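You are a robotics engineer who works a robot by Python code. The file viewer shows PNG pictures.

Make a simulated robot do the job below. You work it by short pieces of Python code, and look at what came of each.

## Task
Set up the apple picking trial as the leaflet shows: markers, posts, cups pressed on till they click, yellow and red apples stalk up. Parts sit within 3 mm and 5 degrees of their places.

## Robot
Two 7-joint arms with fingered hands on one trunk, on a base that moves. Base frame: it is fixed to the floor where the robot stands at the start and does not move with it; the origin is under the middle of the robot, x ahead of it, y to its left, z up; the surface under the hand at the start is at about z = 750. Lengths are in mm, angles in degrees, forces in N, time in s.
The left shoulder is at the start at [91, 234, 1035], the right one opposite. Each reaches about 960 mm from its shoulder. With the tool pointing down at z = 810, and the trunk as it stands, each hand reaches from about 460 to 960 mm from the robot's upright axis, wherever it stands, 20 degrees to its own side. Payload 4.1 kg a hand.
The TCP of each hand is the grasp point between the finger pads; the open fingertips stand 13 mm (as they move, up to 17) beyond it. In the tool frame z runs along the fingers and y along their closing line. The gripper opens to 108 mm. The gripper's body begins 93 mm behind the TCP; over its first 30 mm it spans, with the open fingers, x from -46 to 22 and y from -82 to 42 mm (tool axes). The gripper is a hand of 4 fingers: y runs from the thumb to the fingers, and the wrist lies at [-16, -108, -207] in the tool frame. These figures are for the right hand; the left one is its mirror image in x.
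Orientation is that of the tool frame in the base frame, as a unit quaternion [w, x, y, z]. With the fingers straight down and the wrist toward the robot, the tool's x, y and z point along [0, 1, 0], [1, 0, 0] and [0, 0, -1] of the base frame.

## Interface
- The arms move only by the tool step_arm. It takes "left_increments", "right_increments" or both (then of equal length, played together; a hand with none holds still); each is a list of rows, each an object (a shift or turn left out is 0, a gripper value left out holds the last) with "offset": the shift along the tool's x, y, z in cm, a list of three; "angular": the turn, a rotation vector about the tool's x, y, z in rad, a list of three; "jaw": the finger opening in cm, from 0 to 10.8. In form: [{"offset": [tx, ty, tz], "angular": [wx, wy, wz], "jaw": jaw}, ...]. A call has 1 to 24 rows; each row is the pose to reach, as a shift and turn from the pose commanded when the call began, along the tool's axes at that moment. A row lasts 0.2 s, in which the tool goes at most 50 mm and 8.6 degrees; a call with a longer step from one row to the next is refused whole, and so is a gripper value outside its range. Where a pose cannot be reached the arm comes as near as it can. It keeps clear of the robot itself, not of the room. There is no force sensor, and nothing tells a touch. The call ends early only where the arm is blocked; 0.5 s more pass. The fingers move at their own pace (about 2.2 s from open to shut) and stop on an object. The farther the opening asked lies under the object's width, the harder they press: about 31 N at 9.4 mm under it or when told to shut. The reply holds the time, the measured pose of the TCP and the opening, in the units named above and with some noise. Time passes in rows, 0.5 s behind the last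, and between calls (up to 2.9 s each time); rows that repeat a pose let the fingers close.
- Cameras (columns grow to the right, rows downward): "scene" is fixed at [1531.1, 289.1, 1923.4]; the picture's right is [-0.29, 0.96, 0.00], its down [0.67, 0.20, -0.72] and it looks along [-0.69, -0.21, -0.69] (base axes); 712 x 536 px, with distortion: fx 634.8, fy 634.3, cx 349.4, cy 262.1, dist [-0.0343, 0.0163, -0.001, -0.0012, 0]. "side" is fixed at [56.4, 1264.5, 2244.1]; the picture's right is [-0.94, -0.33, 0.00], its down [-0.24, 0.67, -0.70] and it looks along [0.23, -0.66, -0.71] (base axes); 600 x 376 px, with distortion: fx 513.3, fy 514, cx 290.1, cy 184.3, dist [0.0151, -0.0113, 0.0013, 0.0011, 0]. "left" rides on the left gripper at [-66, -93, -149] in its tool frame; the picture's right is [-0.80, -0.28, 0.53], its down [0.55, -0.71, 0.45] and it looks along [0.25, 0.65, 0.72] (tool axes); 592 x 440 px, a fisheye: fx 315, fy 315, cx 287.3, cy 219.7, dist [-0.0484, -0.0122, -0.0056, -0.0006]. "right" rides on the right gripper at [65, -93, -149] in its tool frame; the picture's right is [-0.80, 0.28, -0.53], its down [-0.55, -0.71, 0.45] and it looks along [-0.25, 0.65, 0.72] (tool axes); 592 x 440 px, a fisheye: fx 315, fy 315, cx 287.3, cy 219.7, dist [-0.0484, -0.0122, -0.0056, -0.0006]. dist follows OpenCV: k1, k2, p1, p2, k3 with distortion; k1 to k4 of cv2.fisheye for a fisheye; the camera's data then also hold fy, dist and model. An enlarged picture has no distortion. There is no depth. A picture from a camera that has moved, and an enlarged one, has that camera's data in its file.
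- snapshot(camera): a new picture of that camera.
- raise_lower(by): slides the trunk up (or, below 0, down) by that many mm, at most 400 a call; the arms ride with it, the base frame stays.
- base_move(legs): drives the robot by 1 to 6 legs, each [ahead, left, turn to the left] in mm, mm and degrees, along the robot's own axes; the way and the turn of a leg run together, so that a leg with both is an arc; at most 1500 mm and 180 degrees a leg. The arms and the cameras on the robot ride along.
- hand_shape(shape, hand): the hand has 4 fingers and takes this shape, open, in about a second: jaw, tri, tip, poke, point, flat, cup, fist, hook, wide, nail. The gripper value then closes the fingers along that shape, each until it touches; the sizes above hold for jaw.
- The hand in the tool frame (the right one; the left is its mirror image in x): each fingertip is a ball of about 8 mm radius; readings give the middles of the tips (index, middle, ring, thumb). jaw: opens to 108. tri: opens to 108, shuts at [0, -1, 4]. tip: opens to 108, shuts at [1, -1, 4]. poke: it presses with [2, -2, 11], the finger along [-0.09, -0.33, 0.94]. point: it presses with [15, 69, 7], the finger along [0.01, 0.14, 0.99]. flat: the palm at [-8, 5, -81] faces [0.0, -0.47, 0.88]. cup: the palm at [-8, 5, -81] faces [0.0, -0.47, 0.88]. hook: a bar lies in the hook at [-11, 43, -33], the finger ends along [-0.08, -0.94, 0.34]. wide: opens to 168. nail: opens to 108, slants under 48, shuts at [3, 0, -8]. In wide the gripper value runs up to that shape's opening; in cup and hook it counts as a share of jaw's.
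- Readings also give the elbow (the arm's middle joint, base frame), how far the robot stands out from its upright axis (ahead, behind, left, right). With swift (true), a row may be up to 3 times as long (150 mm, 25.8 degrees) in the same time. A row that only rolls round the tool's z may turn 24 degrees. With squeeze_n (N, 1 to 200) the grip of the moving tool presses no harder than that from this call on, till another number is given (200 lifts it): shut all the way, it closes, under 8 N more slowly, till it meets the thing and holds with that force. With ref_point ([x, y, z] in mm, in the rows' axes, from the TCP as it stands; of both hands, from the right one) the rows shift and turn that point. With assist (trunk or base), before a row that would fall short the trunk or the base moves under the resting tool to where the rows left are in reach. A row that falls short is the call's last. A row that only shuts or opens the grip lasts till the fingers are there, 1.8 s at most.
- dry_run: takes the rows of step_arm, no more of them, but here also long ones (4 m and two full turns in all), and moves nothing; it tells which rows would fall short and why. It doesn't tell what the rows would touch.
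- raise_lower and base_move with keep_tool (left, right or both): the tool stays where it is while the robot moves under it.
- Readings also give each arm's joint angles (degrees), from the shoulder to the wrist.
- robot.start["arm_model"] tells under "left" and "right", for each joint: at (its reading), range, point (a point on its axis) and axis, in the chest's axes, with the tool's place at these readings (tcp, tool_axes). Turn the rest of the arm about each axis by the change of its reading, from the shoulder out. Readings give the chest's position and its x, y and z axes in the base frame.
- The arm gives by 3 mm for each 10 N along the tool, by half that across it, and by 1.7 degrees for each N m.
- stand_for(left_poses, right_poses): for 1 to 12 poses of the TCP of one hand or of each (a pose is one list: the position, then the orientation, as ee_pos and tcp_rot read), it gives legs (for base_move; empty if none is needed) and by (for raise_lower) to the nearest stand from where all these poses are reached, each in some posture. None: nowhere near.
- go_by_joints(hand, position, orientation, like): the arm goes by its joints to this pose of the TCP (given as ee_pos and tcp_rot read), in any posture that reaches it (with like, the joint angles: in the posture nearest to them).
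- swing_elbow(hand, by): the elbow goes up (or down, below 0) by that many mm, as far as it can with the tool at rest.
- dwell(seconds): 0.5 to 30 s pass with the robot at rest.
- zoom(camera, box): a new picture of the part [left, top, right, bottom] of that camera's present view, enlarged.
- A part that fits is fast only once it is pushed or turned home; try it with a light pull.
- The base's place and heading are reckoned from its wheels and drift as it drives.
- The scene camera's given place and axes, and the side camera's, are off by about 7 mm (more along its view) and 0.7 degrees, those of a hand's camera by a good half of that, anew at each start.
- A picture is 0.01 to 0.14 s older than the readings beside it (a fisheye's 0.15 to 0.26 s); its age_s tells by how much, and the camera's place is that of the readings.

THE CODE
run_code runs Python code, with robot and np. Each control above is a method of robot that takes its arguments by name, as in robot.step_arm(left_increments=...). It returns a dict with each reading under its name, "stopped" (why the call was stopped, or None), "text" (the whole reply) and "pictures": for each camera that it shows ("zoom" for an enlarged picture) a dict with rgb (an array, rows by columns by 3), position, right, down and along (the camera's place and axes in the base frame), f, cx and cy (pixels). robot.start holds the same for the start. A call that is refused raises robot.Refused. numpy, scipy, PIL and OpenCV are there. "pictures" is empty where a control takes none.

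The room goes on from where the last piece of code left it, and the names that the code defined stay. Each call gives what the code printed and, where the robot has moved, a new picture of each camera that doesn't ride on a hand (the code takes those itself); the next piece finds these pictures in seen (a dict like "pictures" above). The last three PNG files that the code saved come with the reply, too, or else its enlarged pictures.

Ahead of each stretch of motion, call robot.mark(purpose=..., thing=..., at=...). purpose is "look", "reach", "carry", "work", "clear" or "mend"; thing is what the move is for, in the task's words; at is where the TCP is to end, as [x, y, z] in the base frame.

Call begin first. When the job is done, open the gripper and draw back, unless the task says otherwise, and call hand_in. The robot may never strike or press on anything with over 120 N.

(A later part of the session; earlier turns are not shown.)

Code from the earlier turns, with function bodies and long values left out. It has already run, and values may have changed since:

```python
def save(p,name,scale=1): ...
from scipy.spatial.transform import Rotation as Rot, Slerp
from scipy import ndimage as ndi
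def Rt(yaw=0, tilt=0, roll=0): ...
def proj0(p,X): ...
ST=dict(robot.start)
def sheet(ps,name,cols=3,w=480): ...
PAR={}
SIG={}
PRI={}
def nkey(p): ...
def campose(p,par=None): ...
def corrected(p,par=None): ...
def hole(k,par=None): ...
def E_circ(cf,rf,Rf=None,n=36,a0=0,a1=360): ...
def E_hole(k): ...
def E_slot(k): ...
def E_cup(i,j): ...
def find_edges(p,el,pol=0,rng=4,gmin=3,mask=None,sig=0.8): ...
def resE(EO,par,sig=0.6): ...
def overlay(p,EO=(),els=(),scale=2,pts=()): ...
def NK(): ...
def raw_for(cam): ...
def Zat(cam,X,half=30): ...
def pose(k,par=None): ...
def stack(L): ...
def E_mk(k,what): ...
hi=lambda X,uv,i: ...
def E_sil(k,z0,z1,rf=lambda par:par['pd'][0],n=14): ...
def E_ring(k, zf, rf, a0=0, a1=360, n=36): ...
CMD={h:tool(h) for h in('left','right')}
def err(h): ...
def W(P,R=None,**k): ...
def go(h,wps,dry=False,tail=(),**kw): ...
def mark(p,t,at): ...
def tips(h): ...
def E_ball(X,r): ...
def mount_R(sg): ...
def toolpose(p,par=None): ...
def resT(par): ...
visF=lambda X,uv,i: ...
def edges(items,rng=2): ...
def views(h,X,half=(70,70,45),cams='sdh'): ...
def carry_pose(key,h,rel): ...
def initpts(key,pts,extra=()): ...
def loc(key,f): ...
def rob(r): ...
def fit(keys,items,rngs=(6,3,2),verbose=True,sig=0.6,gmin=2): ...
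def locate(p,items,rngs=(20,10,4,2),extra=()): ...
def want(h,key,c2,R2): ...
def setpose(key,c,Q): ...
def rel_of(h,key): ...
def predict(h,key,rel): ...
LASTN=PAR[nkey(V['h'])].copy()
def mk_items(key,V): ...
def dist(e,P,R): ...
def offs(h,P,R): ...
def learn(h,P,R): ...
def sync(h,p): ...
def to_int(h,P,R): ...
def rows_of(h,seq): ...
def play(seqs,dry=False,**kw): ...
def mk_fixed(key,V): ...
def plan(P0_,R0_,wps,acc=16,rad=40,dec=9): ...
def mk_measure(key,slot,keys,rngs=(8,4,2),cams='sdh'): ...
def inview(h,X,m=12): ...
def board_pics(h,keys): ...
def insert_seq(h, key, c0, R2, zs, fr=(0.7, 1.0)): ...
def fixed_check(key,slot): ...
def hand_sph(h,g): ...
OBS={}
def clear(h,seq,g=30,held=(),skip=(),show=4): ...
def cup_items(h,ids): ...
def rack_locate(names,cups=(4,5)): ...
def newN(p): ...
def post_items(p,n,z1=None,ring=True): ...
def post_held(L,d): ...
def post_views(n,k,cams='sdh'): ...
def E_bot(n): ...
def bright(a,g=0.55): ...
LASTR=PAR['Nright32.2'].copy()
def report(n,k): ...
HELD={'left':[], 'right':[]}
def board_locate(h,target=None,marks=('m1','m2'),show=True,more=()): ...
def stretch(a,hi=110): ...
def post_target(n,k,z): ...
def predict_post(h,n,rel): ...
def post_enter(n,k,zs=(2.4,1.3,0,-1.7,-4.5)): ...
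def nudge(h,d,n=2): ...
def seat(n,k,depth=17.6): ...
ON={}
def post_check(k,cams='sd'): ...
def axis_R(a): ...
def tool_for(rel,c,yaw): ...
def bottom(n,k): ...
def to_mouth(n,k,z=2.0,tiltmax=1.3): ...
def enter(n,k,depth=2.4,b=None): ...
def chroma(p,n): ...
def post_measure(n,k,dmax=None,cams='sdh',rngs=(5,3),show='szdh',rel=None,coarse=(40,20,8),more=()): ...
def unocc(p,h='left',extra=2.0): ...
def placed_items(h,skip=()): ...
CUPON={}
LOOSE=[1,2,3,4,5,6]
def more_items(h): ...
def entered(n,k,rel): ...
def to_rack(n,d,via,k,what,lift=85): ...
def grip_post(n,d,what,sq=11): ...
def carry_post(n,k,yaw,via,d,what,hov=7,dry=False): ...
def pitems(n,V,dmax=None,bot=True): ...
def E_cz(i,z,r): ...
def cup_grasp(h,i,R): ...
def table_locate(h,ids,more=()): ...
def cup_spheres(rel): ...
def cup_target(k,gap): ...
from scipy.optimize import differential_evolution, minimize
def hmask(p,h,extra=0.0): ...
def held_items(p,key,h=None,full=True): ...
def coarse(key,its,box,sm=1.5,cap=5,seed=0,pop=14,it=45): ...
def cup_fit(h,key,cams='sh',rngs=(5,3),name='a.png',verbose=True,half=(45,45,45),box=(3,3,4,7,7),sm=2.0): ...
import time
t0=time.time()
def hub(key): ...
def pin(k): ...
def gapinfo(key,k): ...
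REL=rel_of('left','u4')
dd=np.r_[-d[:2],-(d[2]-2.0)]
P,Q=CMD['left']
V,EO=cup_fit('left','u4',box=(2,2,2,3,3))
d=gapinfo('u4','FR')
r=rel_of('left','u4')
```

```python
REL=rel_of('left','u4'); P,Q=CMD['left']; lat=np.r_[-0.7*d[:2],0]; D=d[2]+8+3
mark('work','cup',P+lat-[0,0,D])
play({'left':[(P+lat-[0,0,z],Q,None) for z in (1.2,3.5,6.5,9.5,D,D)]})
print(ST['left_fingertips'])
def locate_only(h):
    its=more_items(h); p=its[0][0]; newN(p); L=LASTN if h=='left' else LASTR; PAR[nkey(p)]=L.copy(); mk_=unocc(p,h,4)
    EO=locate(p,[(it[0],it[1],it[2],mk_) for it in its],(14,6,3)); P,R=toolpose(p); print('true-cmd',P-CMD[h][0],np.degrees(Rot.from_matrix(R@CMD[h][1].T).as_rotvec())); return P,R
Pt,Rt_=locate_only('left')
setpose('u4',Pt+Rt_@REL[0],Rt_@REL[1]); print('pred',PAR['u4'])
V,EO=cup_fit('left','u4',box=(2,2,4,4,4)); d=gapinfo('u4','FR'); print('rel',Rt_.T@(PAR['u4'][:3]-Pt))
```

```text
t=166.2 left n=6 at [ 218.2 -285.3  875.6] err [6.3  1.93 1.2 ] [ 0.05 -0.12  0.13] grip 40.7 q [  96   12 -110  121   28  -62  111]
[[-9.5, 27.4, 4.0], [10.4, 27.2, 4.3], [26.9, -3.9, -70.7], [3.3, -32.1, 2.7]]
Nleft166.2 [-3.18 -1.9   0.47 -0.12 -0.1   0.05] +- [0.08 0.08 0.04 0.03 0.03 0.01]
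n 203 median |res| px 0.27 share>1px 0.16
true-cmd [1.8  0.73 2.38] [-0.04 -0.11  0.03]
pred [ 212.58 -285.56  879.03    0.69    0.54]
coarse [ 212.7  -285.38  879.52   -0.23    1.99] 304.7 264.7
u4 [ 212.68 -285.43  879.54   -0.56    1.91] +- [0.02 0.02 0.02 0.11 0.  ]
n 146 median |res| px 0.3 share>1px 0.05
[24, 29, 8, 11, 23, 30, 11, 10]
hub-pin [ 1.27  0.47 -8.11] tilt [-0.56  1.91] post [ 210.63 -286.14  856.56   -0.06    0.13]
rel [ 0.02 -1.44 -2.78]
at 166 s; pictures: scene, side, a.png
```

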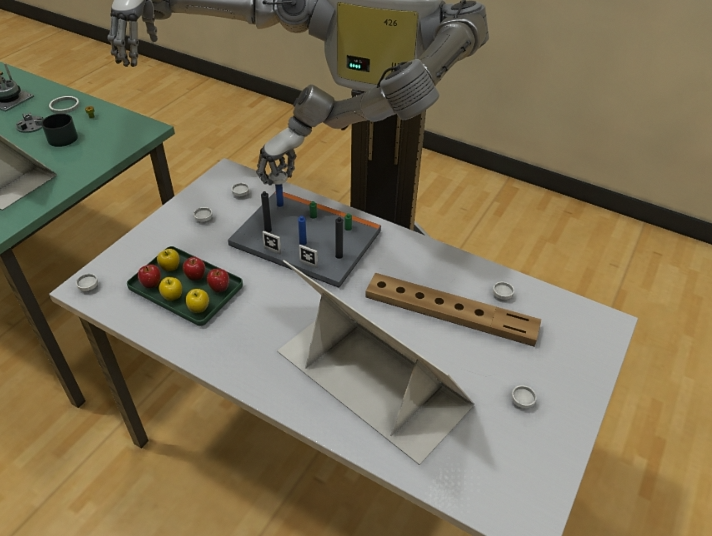

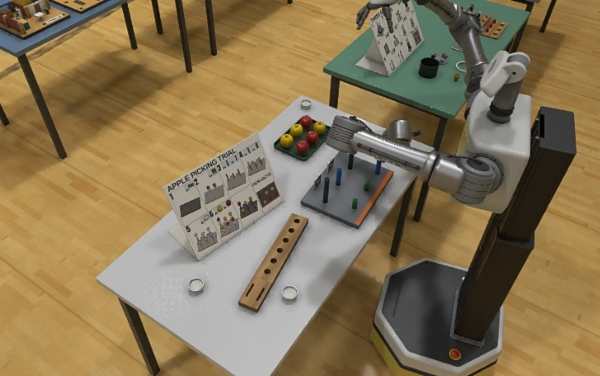

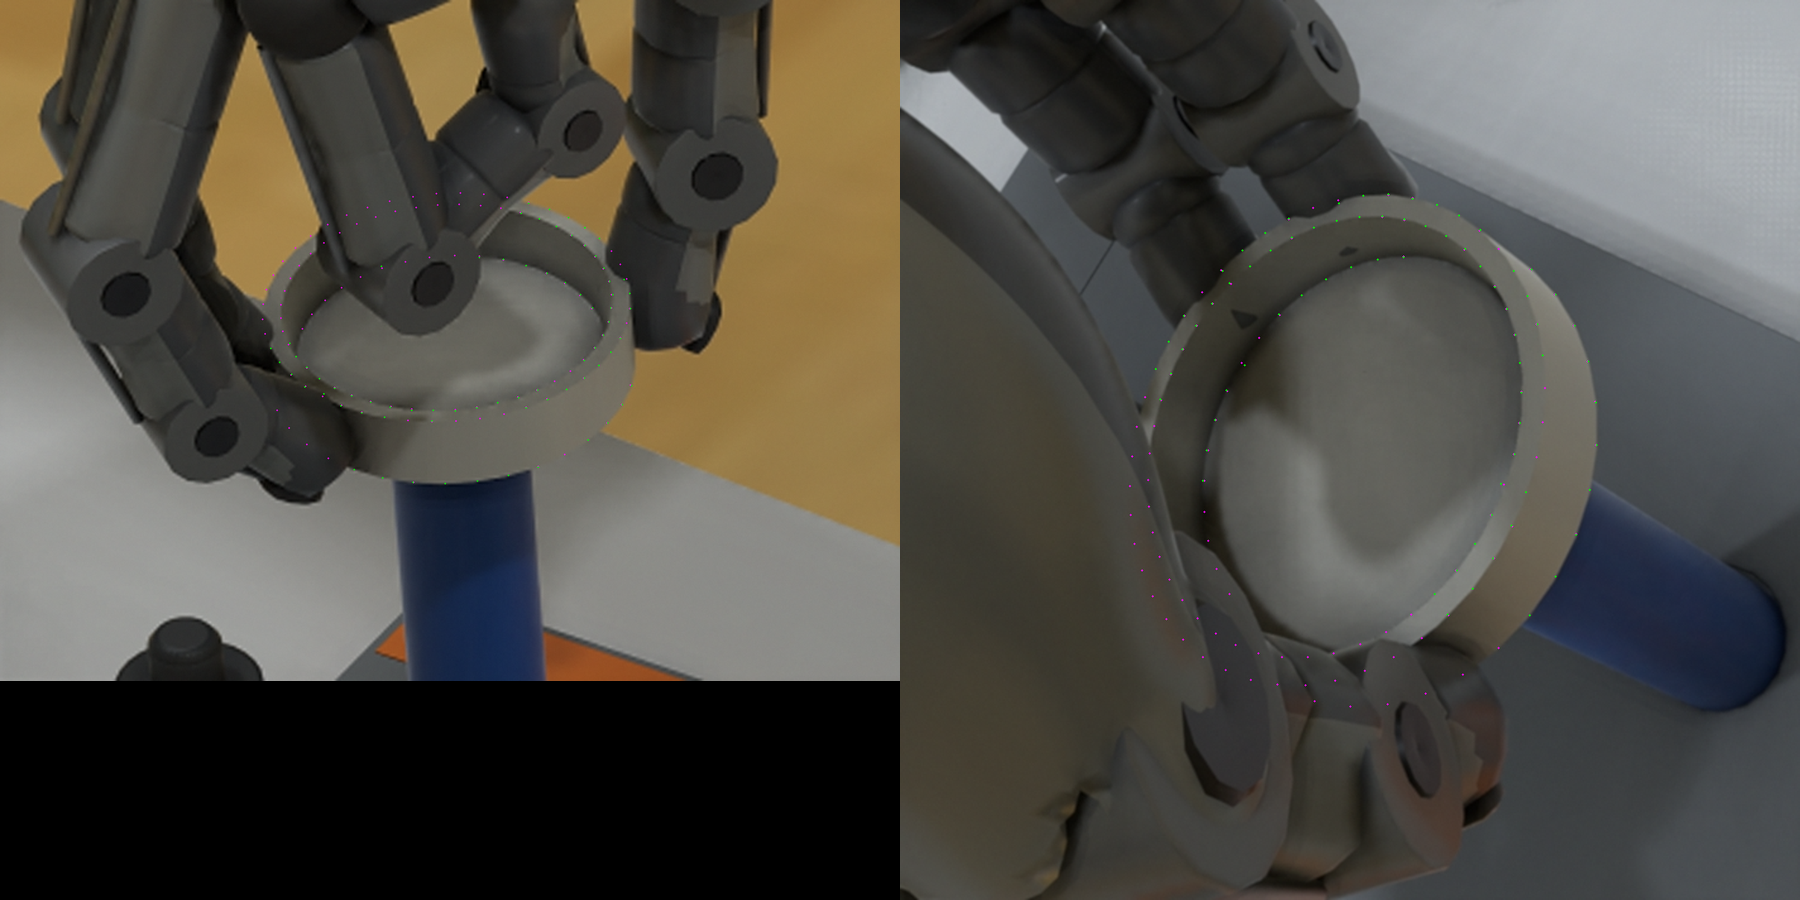

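```python
P,Q=CMD['left']; S0=P+[0,0,3]   # seat pose without load
k_=np.array([-0.6,-0.2,-1.0])
mark('work','cup',S0+[0,0,7])
rows=[S0+k_*5.5,S0+k_*8,S0+k_*8,S0+k_*3,S0+[0,0,2],S0+[0,0,7],S0+[0,0,7]]
play({'left':[(x,Q,None) for x in rows]})
print(ST['left_fingertips'])
Pt,Rt_=locate_only('left')
setpose('u4',Pt+Rt_@REL[0],Rt_@REL[1]); print('pred',PAR['u4'])
V,EO=cup_fit('left','u4',box=(2,2,4,4,4),cams='sh',half=(55,55,55)); d=gapinfo('u4','FR'); print('rel',Rt_.T@(PAR['u4'][:3]-Pt))
save(Zat('side',PAR['b1'][:3],50),'b.png')
```

```text
t=168.1 left n=7 at [ 215.2 -285.   884.5] err [3.3  2.23 0.1 ] [0.11 0.03 0.13] grip 40.3 q [  97   12 -110  122   28  -62  112]
[[-9.5, 27.4, 4.0], [7.4, 27.2, 4.2], [26.9, -3.9, -70.7], [3.3, -32.1, 2.7]]
Nleft168.1 [-3.71 -2.36  1.77 -0.13 -0.1   0.1 ] +- [0.06 0.06 0.04 0.02 0.03 0.01]
n 210 median |res| px 0.22 share>1px 0.14
true-cmd [0.35 0.47 0.27] [-0.04 -0.1   0.01]
pred [ 211.12 -285.82  886.93    0.69    0.55]
coarse [ 210.94 -285.78  886.79    0.97    1.17] 319.4 312.3
u4 [ 211.02 -285.93  886.76    0.47    0.77] +- [0.02 0.03 0.03 0.11 0.07]
n 152 median |res| px 0.22 share>1px 0.09
[27, 26, 10, 12, 27, 30, 10, 10]
hub-pin [ 0.06  0.39 -0.9 ] tilt [0.47 0.77] post [ 210.63 -286.14  856.56   -0.06    0.13]
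rel [-0.29 -1.43 -2.1 ]
at 168 s; pictures: scene, side, a.png, b.png
```

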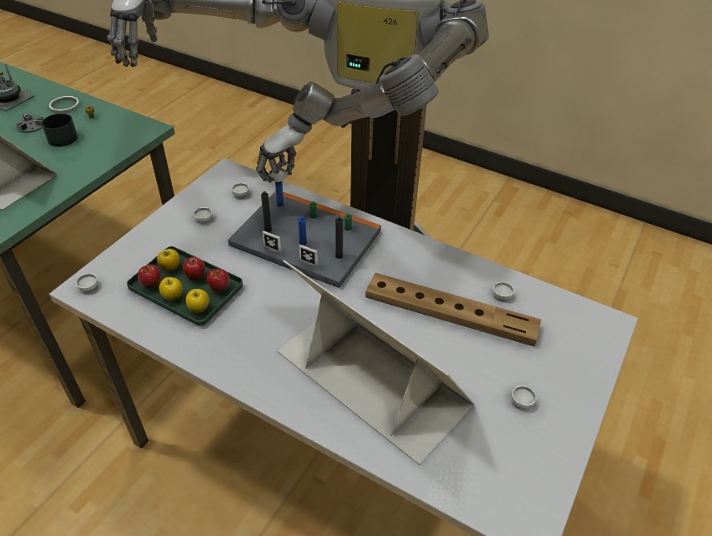

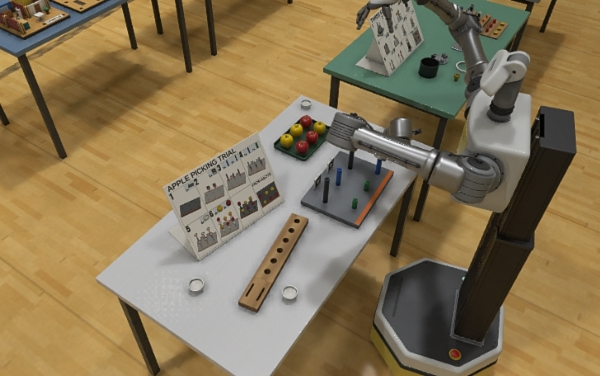

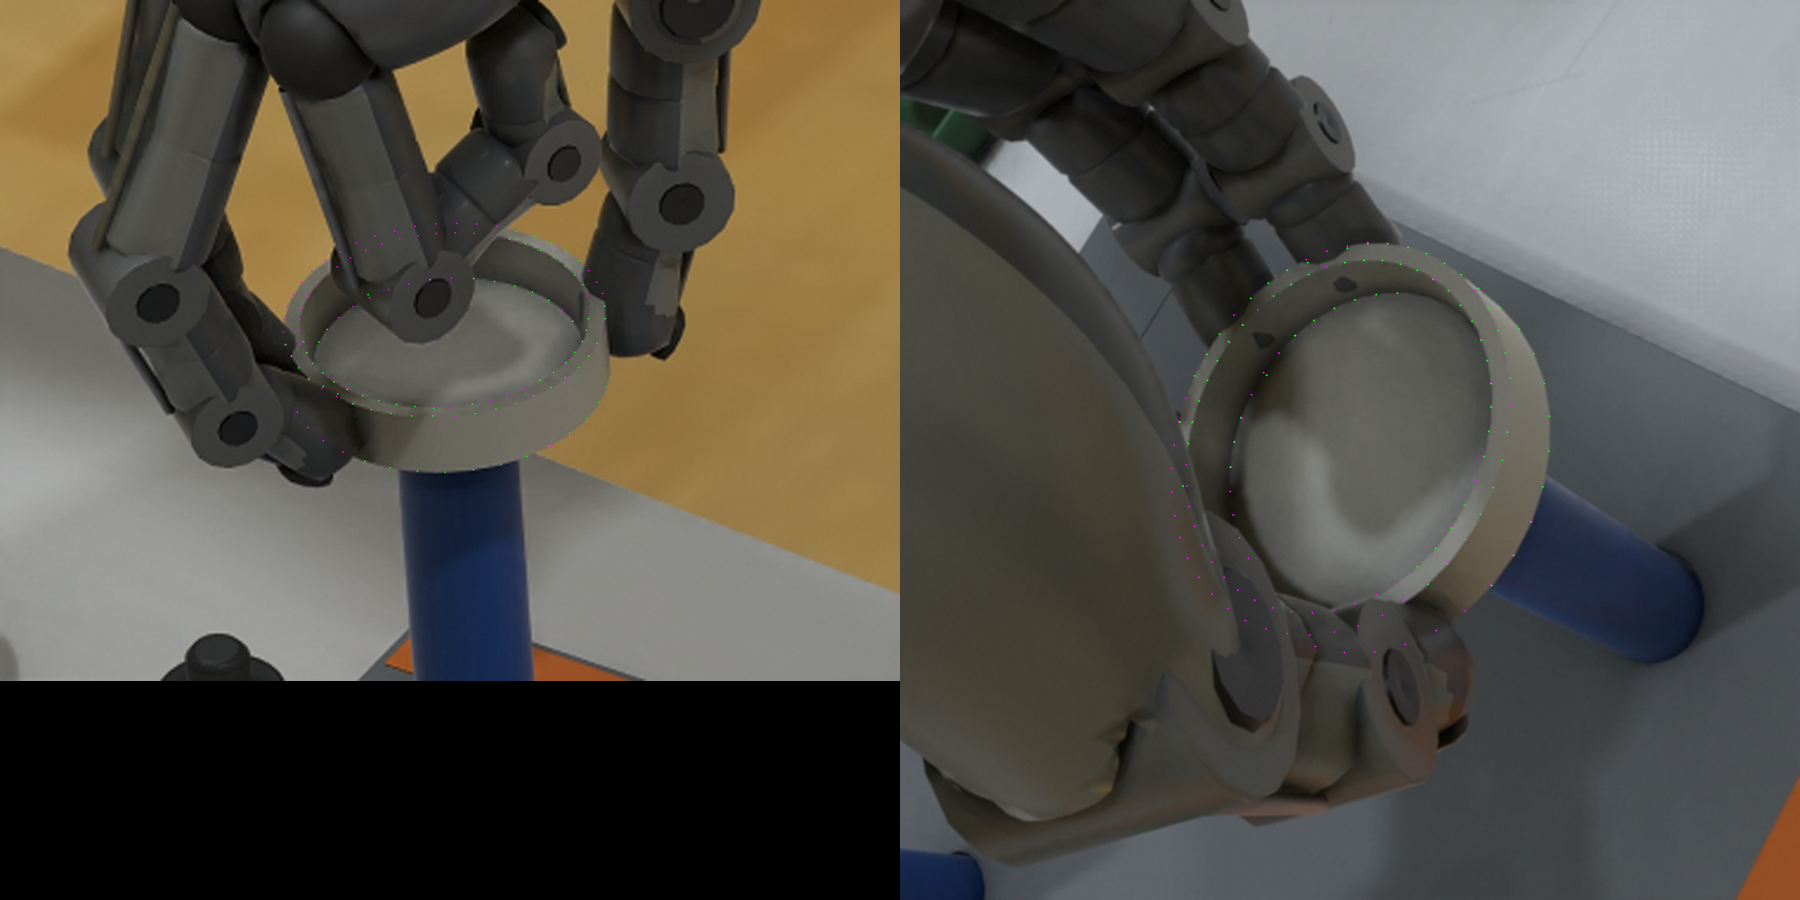

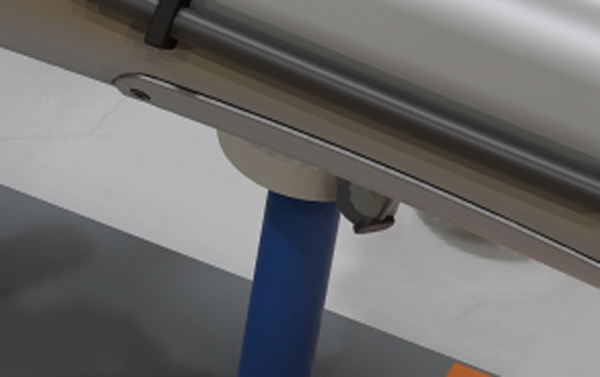

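```python
p=Zat('side',[440,390,770],110); q=Zat('scene',[440,390,770],110)
cl=lambda y:436.56+(y-72.76)*(459.59-436.56)/(321.06-72.76)
pts=[[cl(y)+dx,y,776] for y in (300,340,380,420,460) for dx in(-35,-30,30,35)]
sheet([overlay(p,pts=np.array(pts)[:,None,:]),overlay(q,pts=np.array(pts)[:,None,:])],'a.png',2,900)
```

```text
at 168 s; pictures: a.png
```

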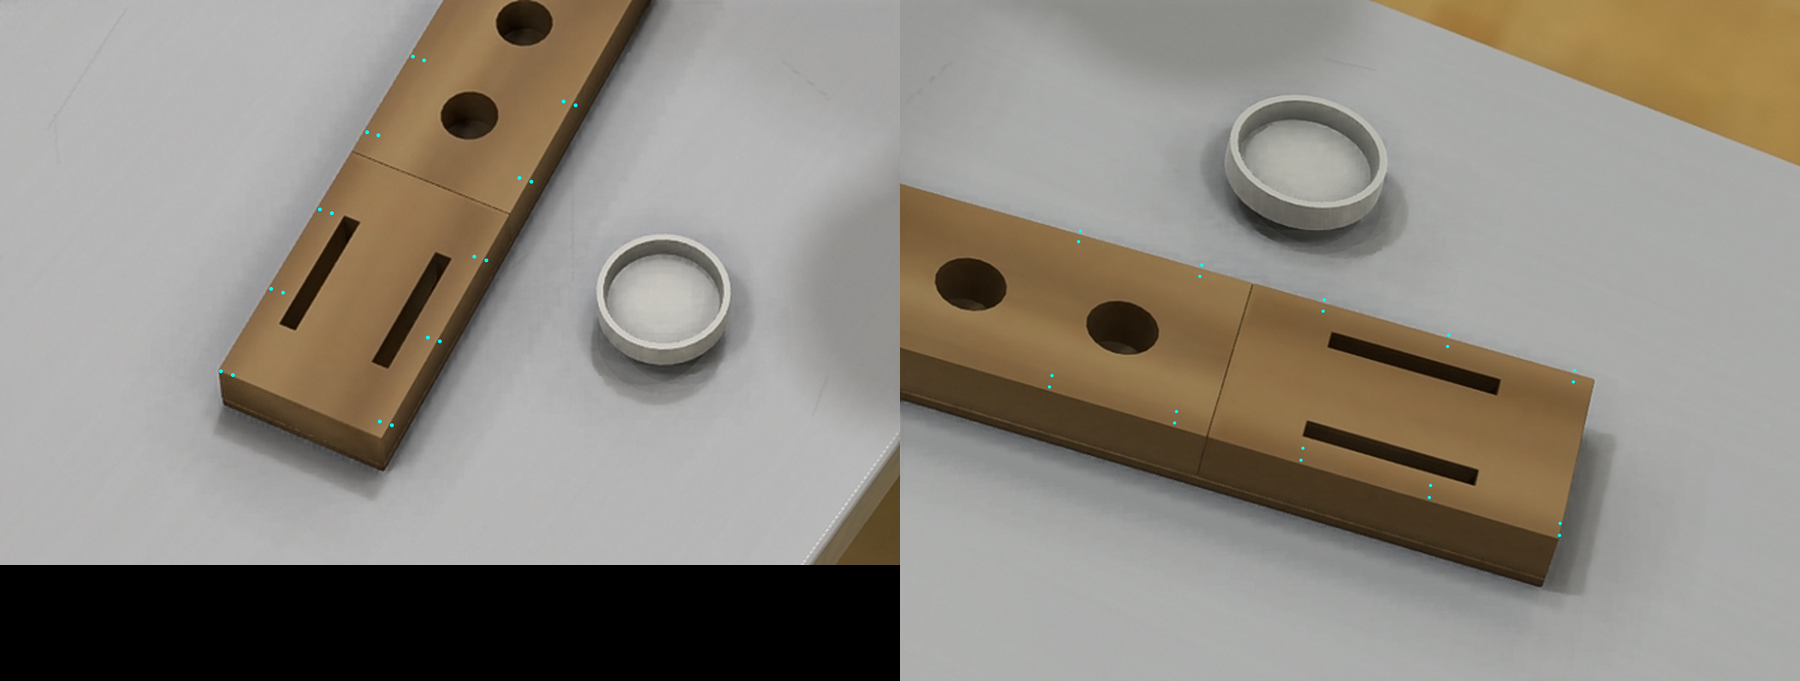

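```python
OBS['rack']=[(cl(y),y,35,776) for y in np.arange(45,466,10)]
CUPON['FR']='u4'; OBS['FR']=[(*hole('FR')[:2],26,880)]
P,Q=CMD['left']
for yaw in(-15,-30,-40,-50):
    Rc=Rt(yaw); G=cup_grasp('left',5,Rc)
    Sx=S0-[0,0,.5]
    wps=[W(Sx+[0,0,40],v=30,r=20),W([290,80,905],Rt((yaw-45)/2)),W(G+[-3,-15,55],Rc,r=25),W(G,Rc,v=22)]
    seq=plan(Sx,Q,wps); sv=CMD['left']; CMD['left']=(Sx,Q); clear('left',seq,70,show=6); CMD['left']=sv
    play({'left':seq},dry=True)
```

```text
22 rows, clearance [('rack', (3.1, 6)), ('FR', (7.0, 15)), ('c5', (8.0, 15)), ('BL', (33.7, 6)), ('BR', (41.1, 6)), ('BM', (60.8, 6))]
22 rows; ['every row is in reach']
22 rows, clearance [('rack', (5.0, 6)), ('FR', (7.0, 15)), ('c5', (7.5, 15)), ('BL', (34.9, 6)), ('BR', (41.3, 6)), ('BM', (61.4, 6))]
22 rows; ['every row is in reach']
22 rows, clearance [('FR', (7.0, 15)), ('c5', (7.1, 15)), ('rack', (8.3, 6)), ('BL', (35.8, 6)), ('BR', (41.5, 6)), ('BM', (61.8, 6))]
22 rows; ['every row is in reach']
22 rows, clearance [('c5', (6.8, 15)), ('FR', (7.0, 15)), ('rack', (13.2, 6)), ('BL', (37.1, 6)), ('BR', (41.7, 6)), ('BM', (62.3, 6))]
22 rows; ['every row is in reach']
at 168 s; pictures: scene, side
```

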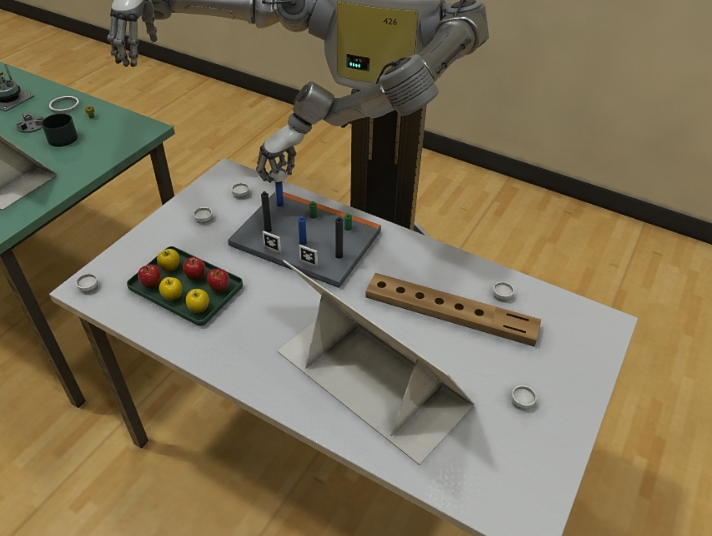

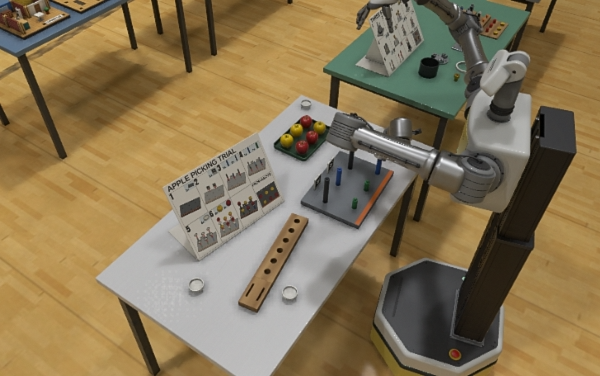

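```python
def cup_grasp(h,i,R): return np.r_[PAR['c%d'%i],770.3]-R@np.array([0.5 if h=='left' else -0.5,-1.5,0])
mark('work','cup',Sx)
play({'left':[(S0+[0,0,3],Q,None),(Sx,Q,None),(Sx,Q,None)]})
mark('clear','cup',Sx+[0,0,40])
play({'left':[(Sx,Q,7.0)]}); HELD['left']=[]
Rc=Rt(-42); G=cup_grasp('left',5,Rc)
mark('reach','cup',G)
wps=[W(Sx+[0,0,40],v=30,r=20),W([290,80,905],Rt(-44)),W(G+[-3,-15,65],Rc,r=25),W(G+[0,0,24],Rc,v=25)]
go('left',wps,tail=[None])
table_locate('left',[5,6] if inview('left',np.r_[PAR['c6'],773]) else [5])
def seated(k,cams='sd',name='a.png'):
    key=CUPON[k]; n=ON[k]; PAR[key]=np.r_[hole(k)[:2],PAR[n][2]+23,0,0]; V=views('left',[PAR[key][:3],hole(k)+[0,0,30]],(32,32,32),cams); its=[]
    for j,p in V.items(): its+=held_items(p,key)
    coarse(key,its,(3,3,2,3,3),1.5,it=25); PRI[key]=PAR[key].copy(); SIG[key]=np.array([3,3,3,4,4.])
    EO=fit([key],its,(4,2),verbose=False); print(k,'cup-hole',PAR[key][:3]-hole(k),'tilt',PAR[key][3:],[len(m['idx']) for m in EO])
    c,R=pose(key); a=c-hole(k); a/=np.linalg.norm(a); PAR[n][:2]=(c-a*23)[:2]; PAR[n][3:]=np.degrees([-a[1],a[0]])
    sheet([overlay(V[j],EO) for j in V],name,2,700)
seated('FR')
```

```text
t=169.2 left n=3 at [ 216.4 -285.6  876. ] err [ 4.5   1.63 -0.9 ] [ 0.15 -0.08  0.13] grip 39.7 q [  96   12 -111  121   28  -62  112]
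t=170.7 left n=1 at [ 216.3 -285.5  876.1] err [ 4.4   1.73 -0.8 ] [ 0.15 -0.08  0.13] grip 70.2 q [  96   12 -111  121   28  -62  112]
t=176.0 left n=22 at [361.5 368.9 793.7] err [-0.59  2.23 -0.6 ] [ 0.01  0.26 -0.1 ] grip 70.3 q [  64   85 -116   96   10   12   66]
Nleft176.0 [-1.55 -2.89  0.39 -0.02 -0.05 -0.  ] +- [0.11 0.06 0.21 0.12 0.13 0.15]
n 54 median |res| px 0.2 share>1px 0.0
true-cmd [-1.69  0.43  0.24] [-0.13  0.14 -0.  ]
coarse [ 210.74 -286.36  879.24    0.44    0.38] 565.7 538.7
FR cup-hole [ -0.31   0.18 104.11] tilt [0.58 0.59] [48, 48, 16, 16, 45, 48, 16, 16]
at 176 s; pictures: scene, side, b.png, a.png
```

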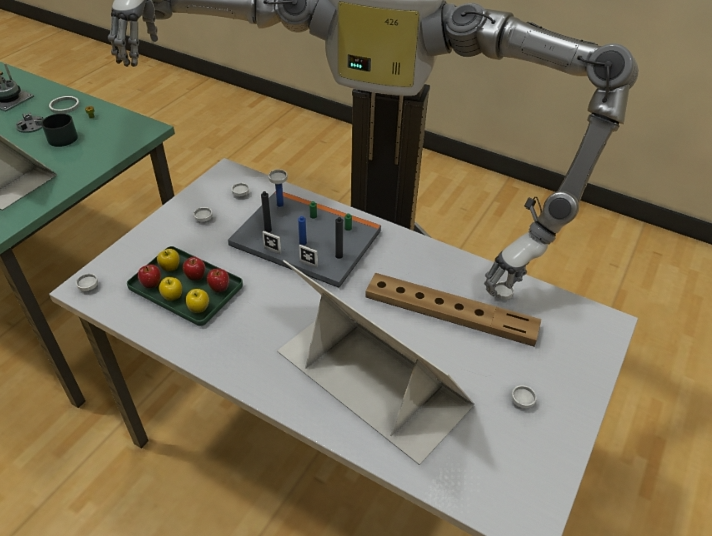

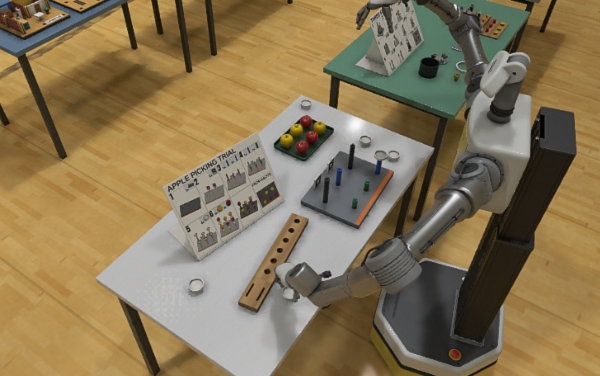

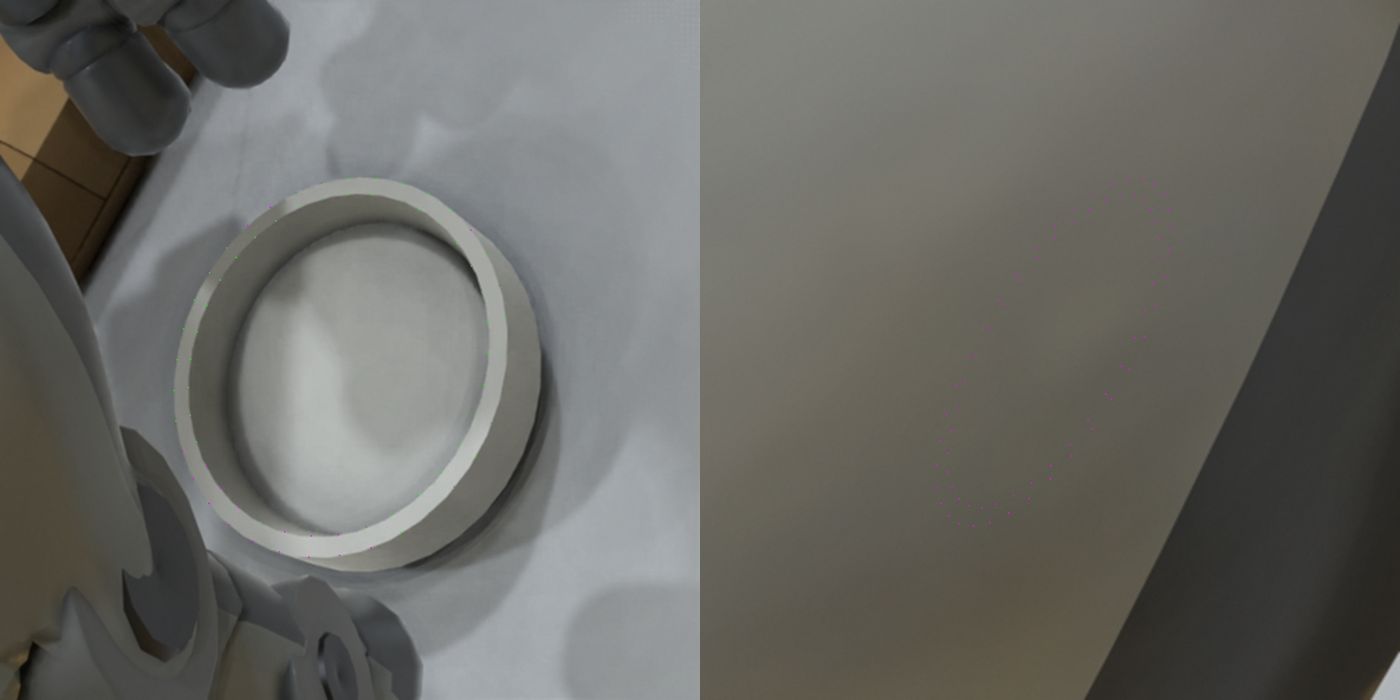

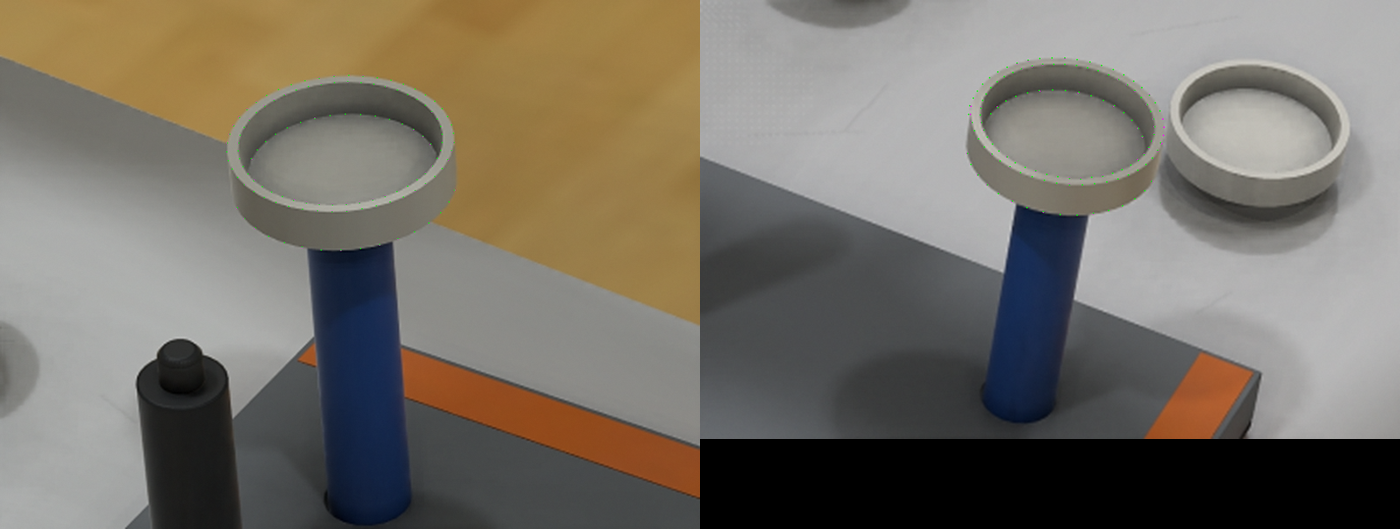

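```python
G=cup_grasp('left',5,Rc); mark('reach','cup',G)
P,Q=CMD['left']
go('left',[W(G+[0,0,10],Rc,v=18,r=6),W(G,Rc,v=18)],tail=[0],squeeze_n=20)
print(ST['left_fingertips'])
OBS.pop('c5'); LOOSE.remove(5)
REL=(np.array([0,-1.5,-2.4]),CMD['left'][1].T)
T,Q=tool_for(REL,cup_target('FM',6),-45); P0_,Q0=CMD['left']; print(T)
wps=[W(P0_+[-5,-5,70],v=30),W([255,60,880],Rt(-44)),W(T+[5,60,22],Q,r=30),W(T+[0,0,14],Q,r=12,v=25),W(T,Q,v=12)]
seq=plan(*CMD['left'],wps); clear('left',seq,46,cup_spheres(REL),show=6); play({'left':seq},dry=True)
save(Zat('left',np.r_[PAR['c5'],768],50),'a.png')
```

```text
t=178.5 left n=5 at [364.7 366.8 770.6] err [2.61 0.13 0.3 ] [-0.01 -0.26 -0.1 ] grip 44.3 q [  59   83 -111   94   12   11   62]
[[-8.5, 29.0, 4.2], [9.8, 29.3, 4.0], [26.9, -7.6, -62.2], [2.7, -31.7, 2.3]]
[ 233.26 -179.87  851.76]
20 rows, clearance [('FM', (5.1, 34)), ('rack', (16.3, 6)), ('FL', (28.7, 34)), ('FR', (44.2, 2)), ('BL', (51.6, 7)), ('BM', (53.4, 12))]
20 rows; ['every row is in reach']
at 178 s; pictures: scene, side, a.png
```

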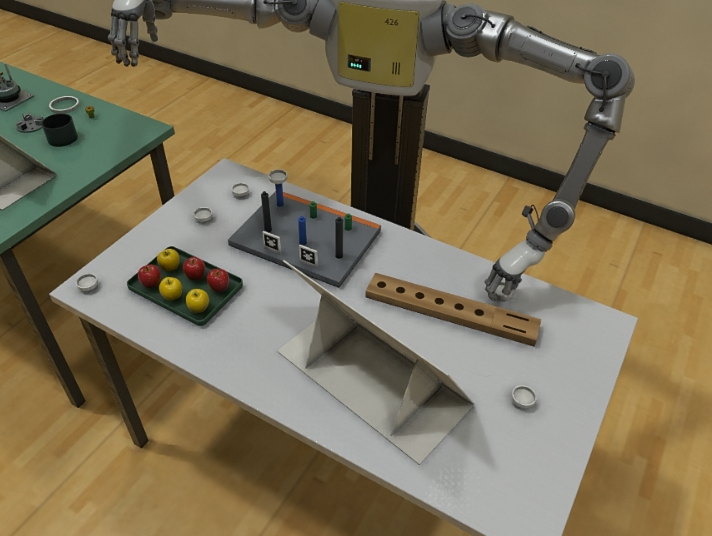

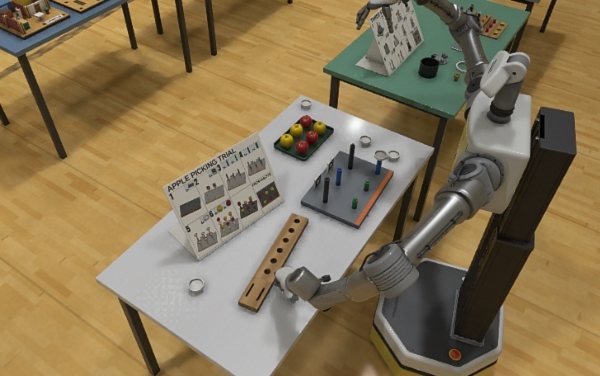

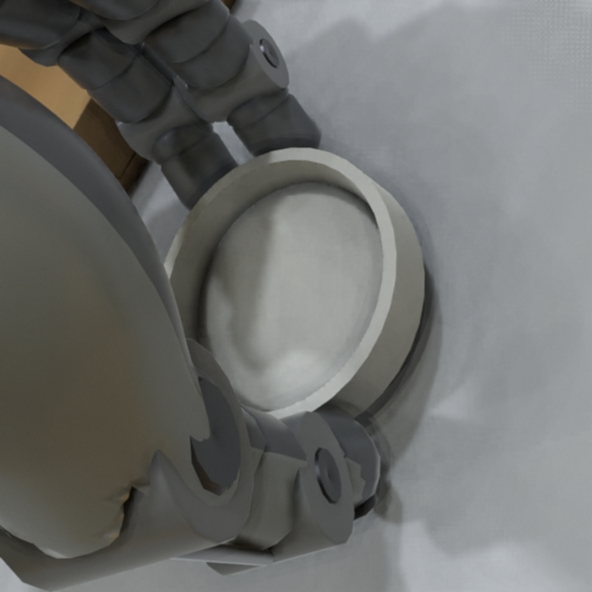

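```python
def placed_items(h,skip=()):
    its=[]
    for k,n in ON.items():
        if k in skip: continue
        c=PAR[n][:3]
        if k in CUPON:
            u=CUPON[k]
            if k not in APON and inview(h,PAR[u][:3],25): its+=held_items(Zat(h,PAR[u][:3]-[0,0,5],40),u)
        elif inview(h,c) and inview(h,hole(k)):
            p=Zat(h,[c,hole(k)],22); its+=post_items(p,n)
    return its
APON={}
def hover_measure(h,key,k,box=(3,3,4,6,6),cams='sh'):
    global REL
    HELD[h]=cup_spheres(REL); board_locate(h,more=more_items(h),show=False)
    predict(h,key,REL); print('pred',PAR[key]); cup_fit(h,key,cams=cams,box=box); d=gapinfo(key,k); REL=rel_of(h,key); print('rel',REL[0],REL[1][:,2]); return d
mark('carry','cup',T)
play({'left':seq+[seq[-1]]}); print(ST['left_fingertips'])
d=hover_measure('left','u5','FM')
```

```text
t=183.9 left n=21 at [ 236.8 -177.2  850.4] err [ 3.54  2.67 -1.36] [-0.07  0.47 -0.08] grip 40.4 q [  85   28 -113  130   18  -62  102]
[[-9.3, 27.8, 3.6], [9.6, 26.9, 3.7], [27.7, -3.6, -70.9], [2.2, -31.6, 2.3]]
Nleft183.9 [-4.55 -2.07 -0.07 -0.11 -0.13 -0.05] +- [0.02 0.02 0.02 0.01 0.01 0.01]
n 337 median |res| px 0.26 share>1px 0.11
true-cmd [-0.03  0.66 -0.19] [-0.2   0.28 -0.11]
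edges, mean res [(4, np.float64(-0.05), np.float64(1.07)), (16, np.float64(0.72), np.float64(0.98)), (14, np.float64(0.2), np.float64(0.61)), (41, np.float64(0.17), np.float64(0.3)), (48, np.float64(-0.13), np.float64(0.19)), (15, np.float64(-0.44), np.float64(0.14)), (16, np.float64(0.52), np.float64(0.18)), (6, np.float64(-0.38), np.float64(0.68)), (28, np.float64(-0.5), np.float64(1.43)), (26, np.float64(-0.36), np.float64(0.92)), (32, np.float64(0.18), np.float64(0.25)), (36, np.float64(-0.04), np.float64(0.24)), (19, np.float64(0.3), np.float64(0.17)), (36, np.float64(-0.03), np.float64(0.12))]
pred [ 232.19 -178.14  853.97   -0.2     0.28]
coarse [ 232.97 -178.36  853.27    1.11    1.35] 308.2 251.9
u5 [ 232.98 -178.29  853.3     0.67    1.08] +- [0.03 0.02 0.03 0.   0.1 ]
n 146 median |res| px 0.35 share>1px 0.16
[22, 25, 7, 12, 27, 33, 10, 10]
hub-pin [0.26 0.81 5.15] tilt [0.67 1.08] post [ 232.2  -178.81  817.06    0.12    0.56]
rel [ 0.46 -0.84 -1.74] [-0.    0.02 -1.  ]
at 184 s; pictures: scene, side, a.png
```

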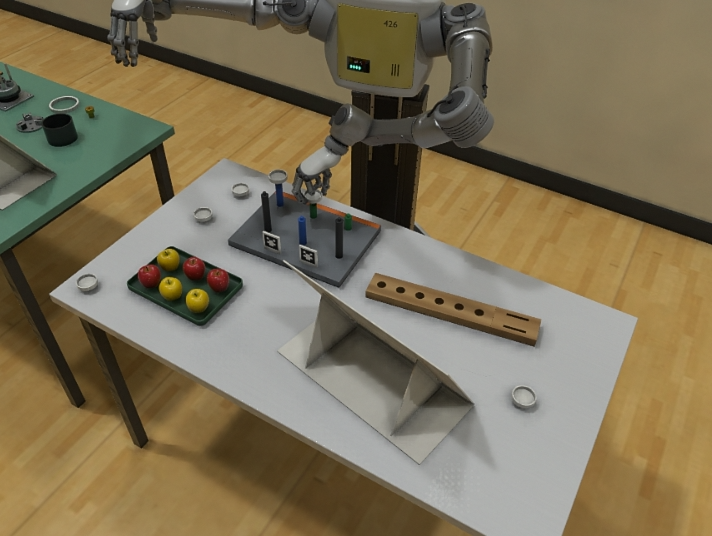

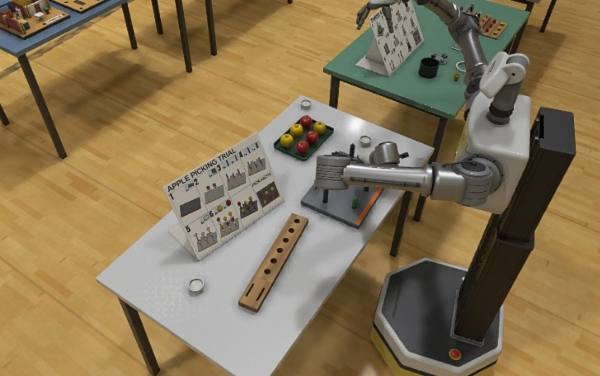

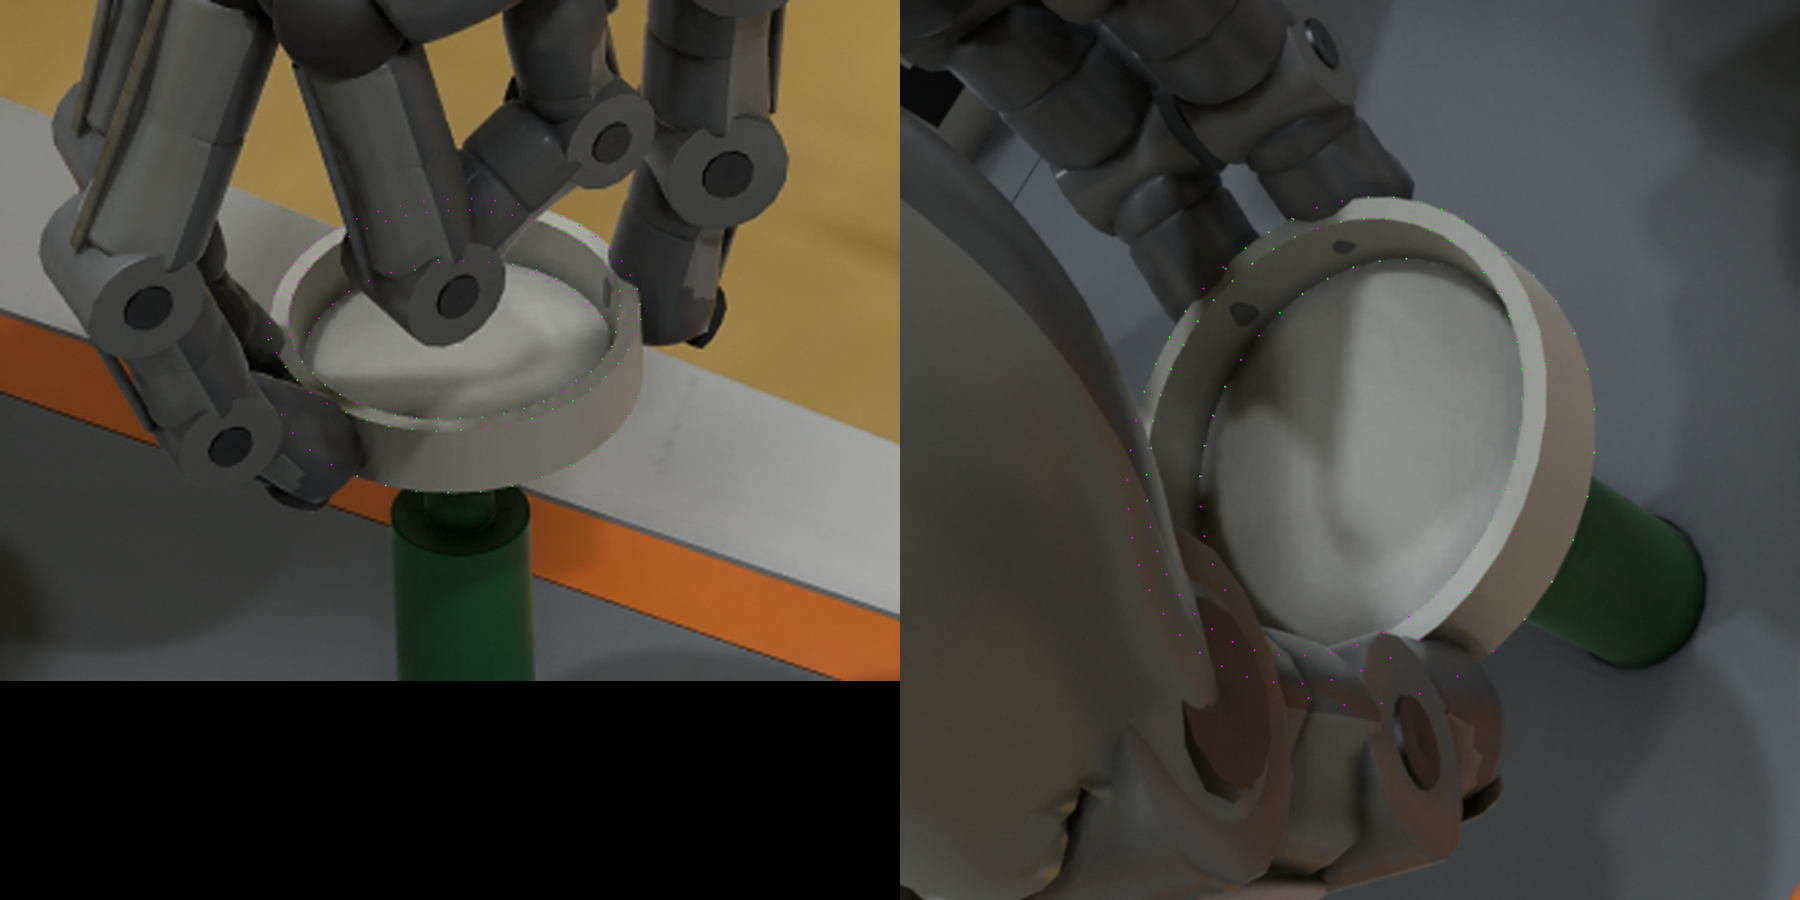

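```python
def under_load(h,key,k,name='a.png',box=(2,2,4,4,4),cams='sh',half=(50,50,50)):
    Pt,R_=locate_only(h); setpose(key,Pt+R_@REL[0],R_@REL[1]); cup_fit(h,key,box=box,name=name,cams=cams,half=half,verbose=False); d=gapinfo(key,k); print('rel',R_.T@(PAR[key][:3]-Pt)); return d
def push_on(h,key,k,d,gain=0.8,kk=(-0.5,-0.15,-1.0),cams='sh'):
    global S0,Q
    P,Q=CMD[h]; lat=np.r_[-gain*d[:2],0]; S0=P+lat-[0,0,d[2]+8]; kk=np.array(kk)
    mark('work','cup',S0)
    zs=[]
    if d[2]>3: zs.append((0.75,d[2]*0.4))
    zs+=[(1,d[2]-0.3),(1,d[2]+2.3),(1,d[2]+5.3)]
    rows=[P+lat*f-[0,0,z] for f,z in zs]+[S0,S0+kk*2.5,S0+kk*2.5]
    play({h:[(x,Q,None) for x in rows]})
    return under_load(h,key,k,cams=cams)
def press_pull(h,key,k,kk=(-0.5,-0.15,-1.0),over=8,cams='sh'):
    kk=np.array(kk); mark('work','cup',S0+[0,0,7])
    rows=[S0+kk*5.5,S0+kk*over,S0+kk*over,S0+kk*3,S0+[0,0,2],S0+[0,0,7],S0+[0,0,7]]
    play({h:[(x,Q,None) for x in rows]}); print(ST[h+'_fingertips'])
    return under_load(h,key,k,name='b.png',cams=cams)
d=push_on('left','u5','FM',d)
if d[2]<-7: d=press_pull('left','u5','FM')
```

```text
t=185.8 left n=7 at [ 236.2 -179.4  835.8] err [ 4.42  0.83 -0.11] [0.02 0.15 0.03] grip 40.7 q [  83   27 -113  128   16  -62  102]
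Nleft185.8 [-2.91 -2.48  0.79 -0.15 -0.19  0.02] +- [0.02 0.02 0.02 0.01 0.01 0.01]
n 338 median |res| px 0.25 share>1px 0.12
true-cmd [ 1.14 -0.59  1.16] [-0.09 -0.12 -0.03]
coarse [ 232.55 -179.67  839.56    1.55    1.19] 319.4 266.1
[26, 27, 7, 12, 28, 33, 12, 10]
hub-pin [-0.25 -0.34 -8.46] tilt [1.46 1.14] post [ 232.2  -178.81  817.06    0.12    0.56]
rel [ 0.44 -1.05 -2.62]
t=187.7 left n=7 at [ 236.6 -178.3  843.1] err [ 3.57  1.56 -2.31] [0.53 0.11 0.03] grip 40.9 q [  85   27 -113  129   18  -62  102]
[[-9.0, 28.4, 3.2], [8.8, 26.5, 4.1], [27.7, -3.6, -70.9], [3.4, -31.5, 2.3]]
Nleft187.7 [-4.47 -2.38  0.72 -0.07 -0.13  0.02] +- [0.02 0.02 0.02 0.01 0.01 0.01]
n 340 median |res| px 0.28 share>1px 0.1
true-cmd [ 0.04 -0.13 -1.61] [ 0.32 -0.07 -0.03]
coarse [ 232.79 -179.27  845.5     1.49    0.94] 314.6 307.6
[22, 26, 5, 12, 27, 32, 10, 10]
hub-pin [-0.02  0.06 -2.36] tilt [0.96 1.06] post [ 232.2  -178.81  817.06    0.12    0.56]
rel [ 0.32 -0.87 -1.98]
at 188 s; pictures: scene, side, a.png, b.png
```

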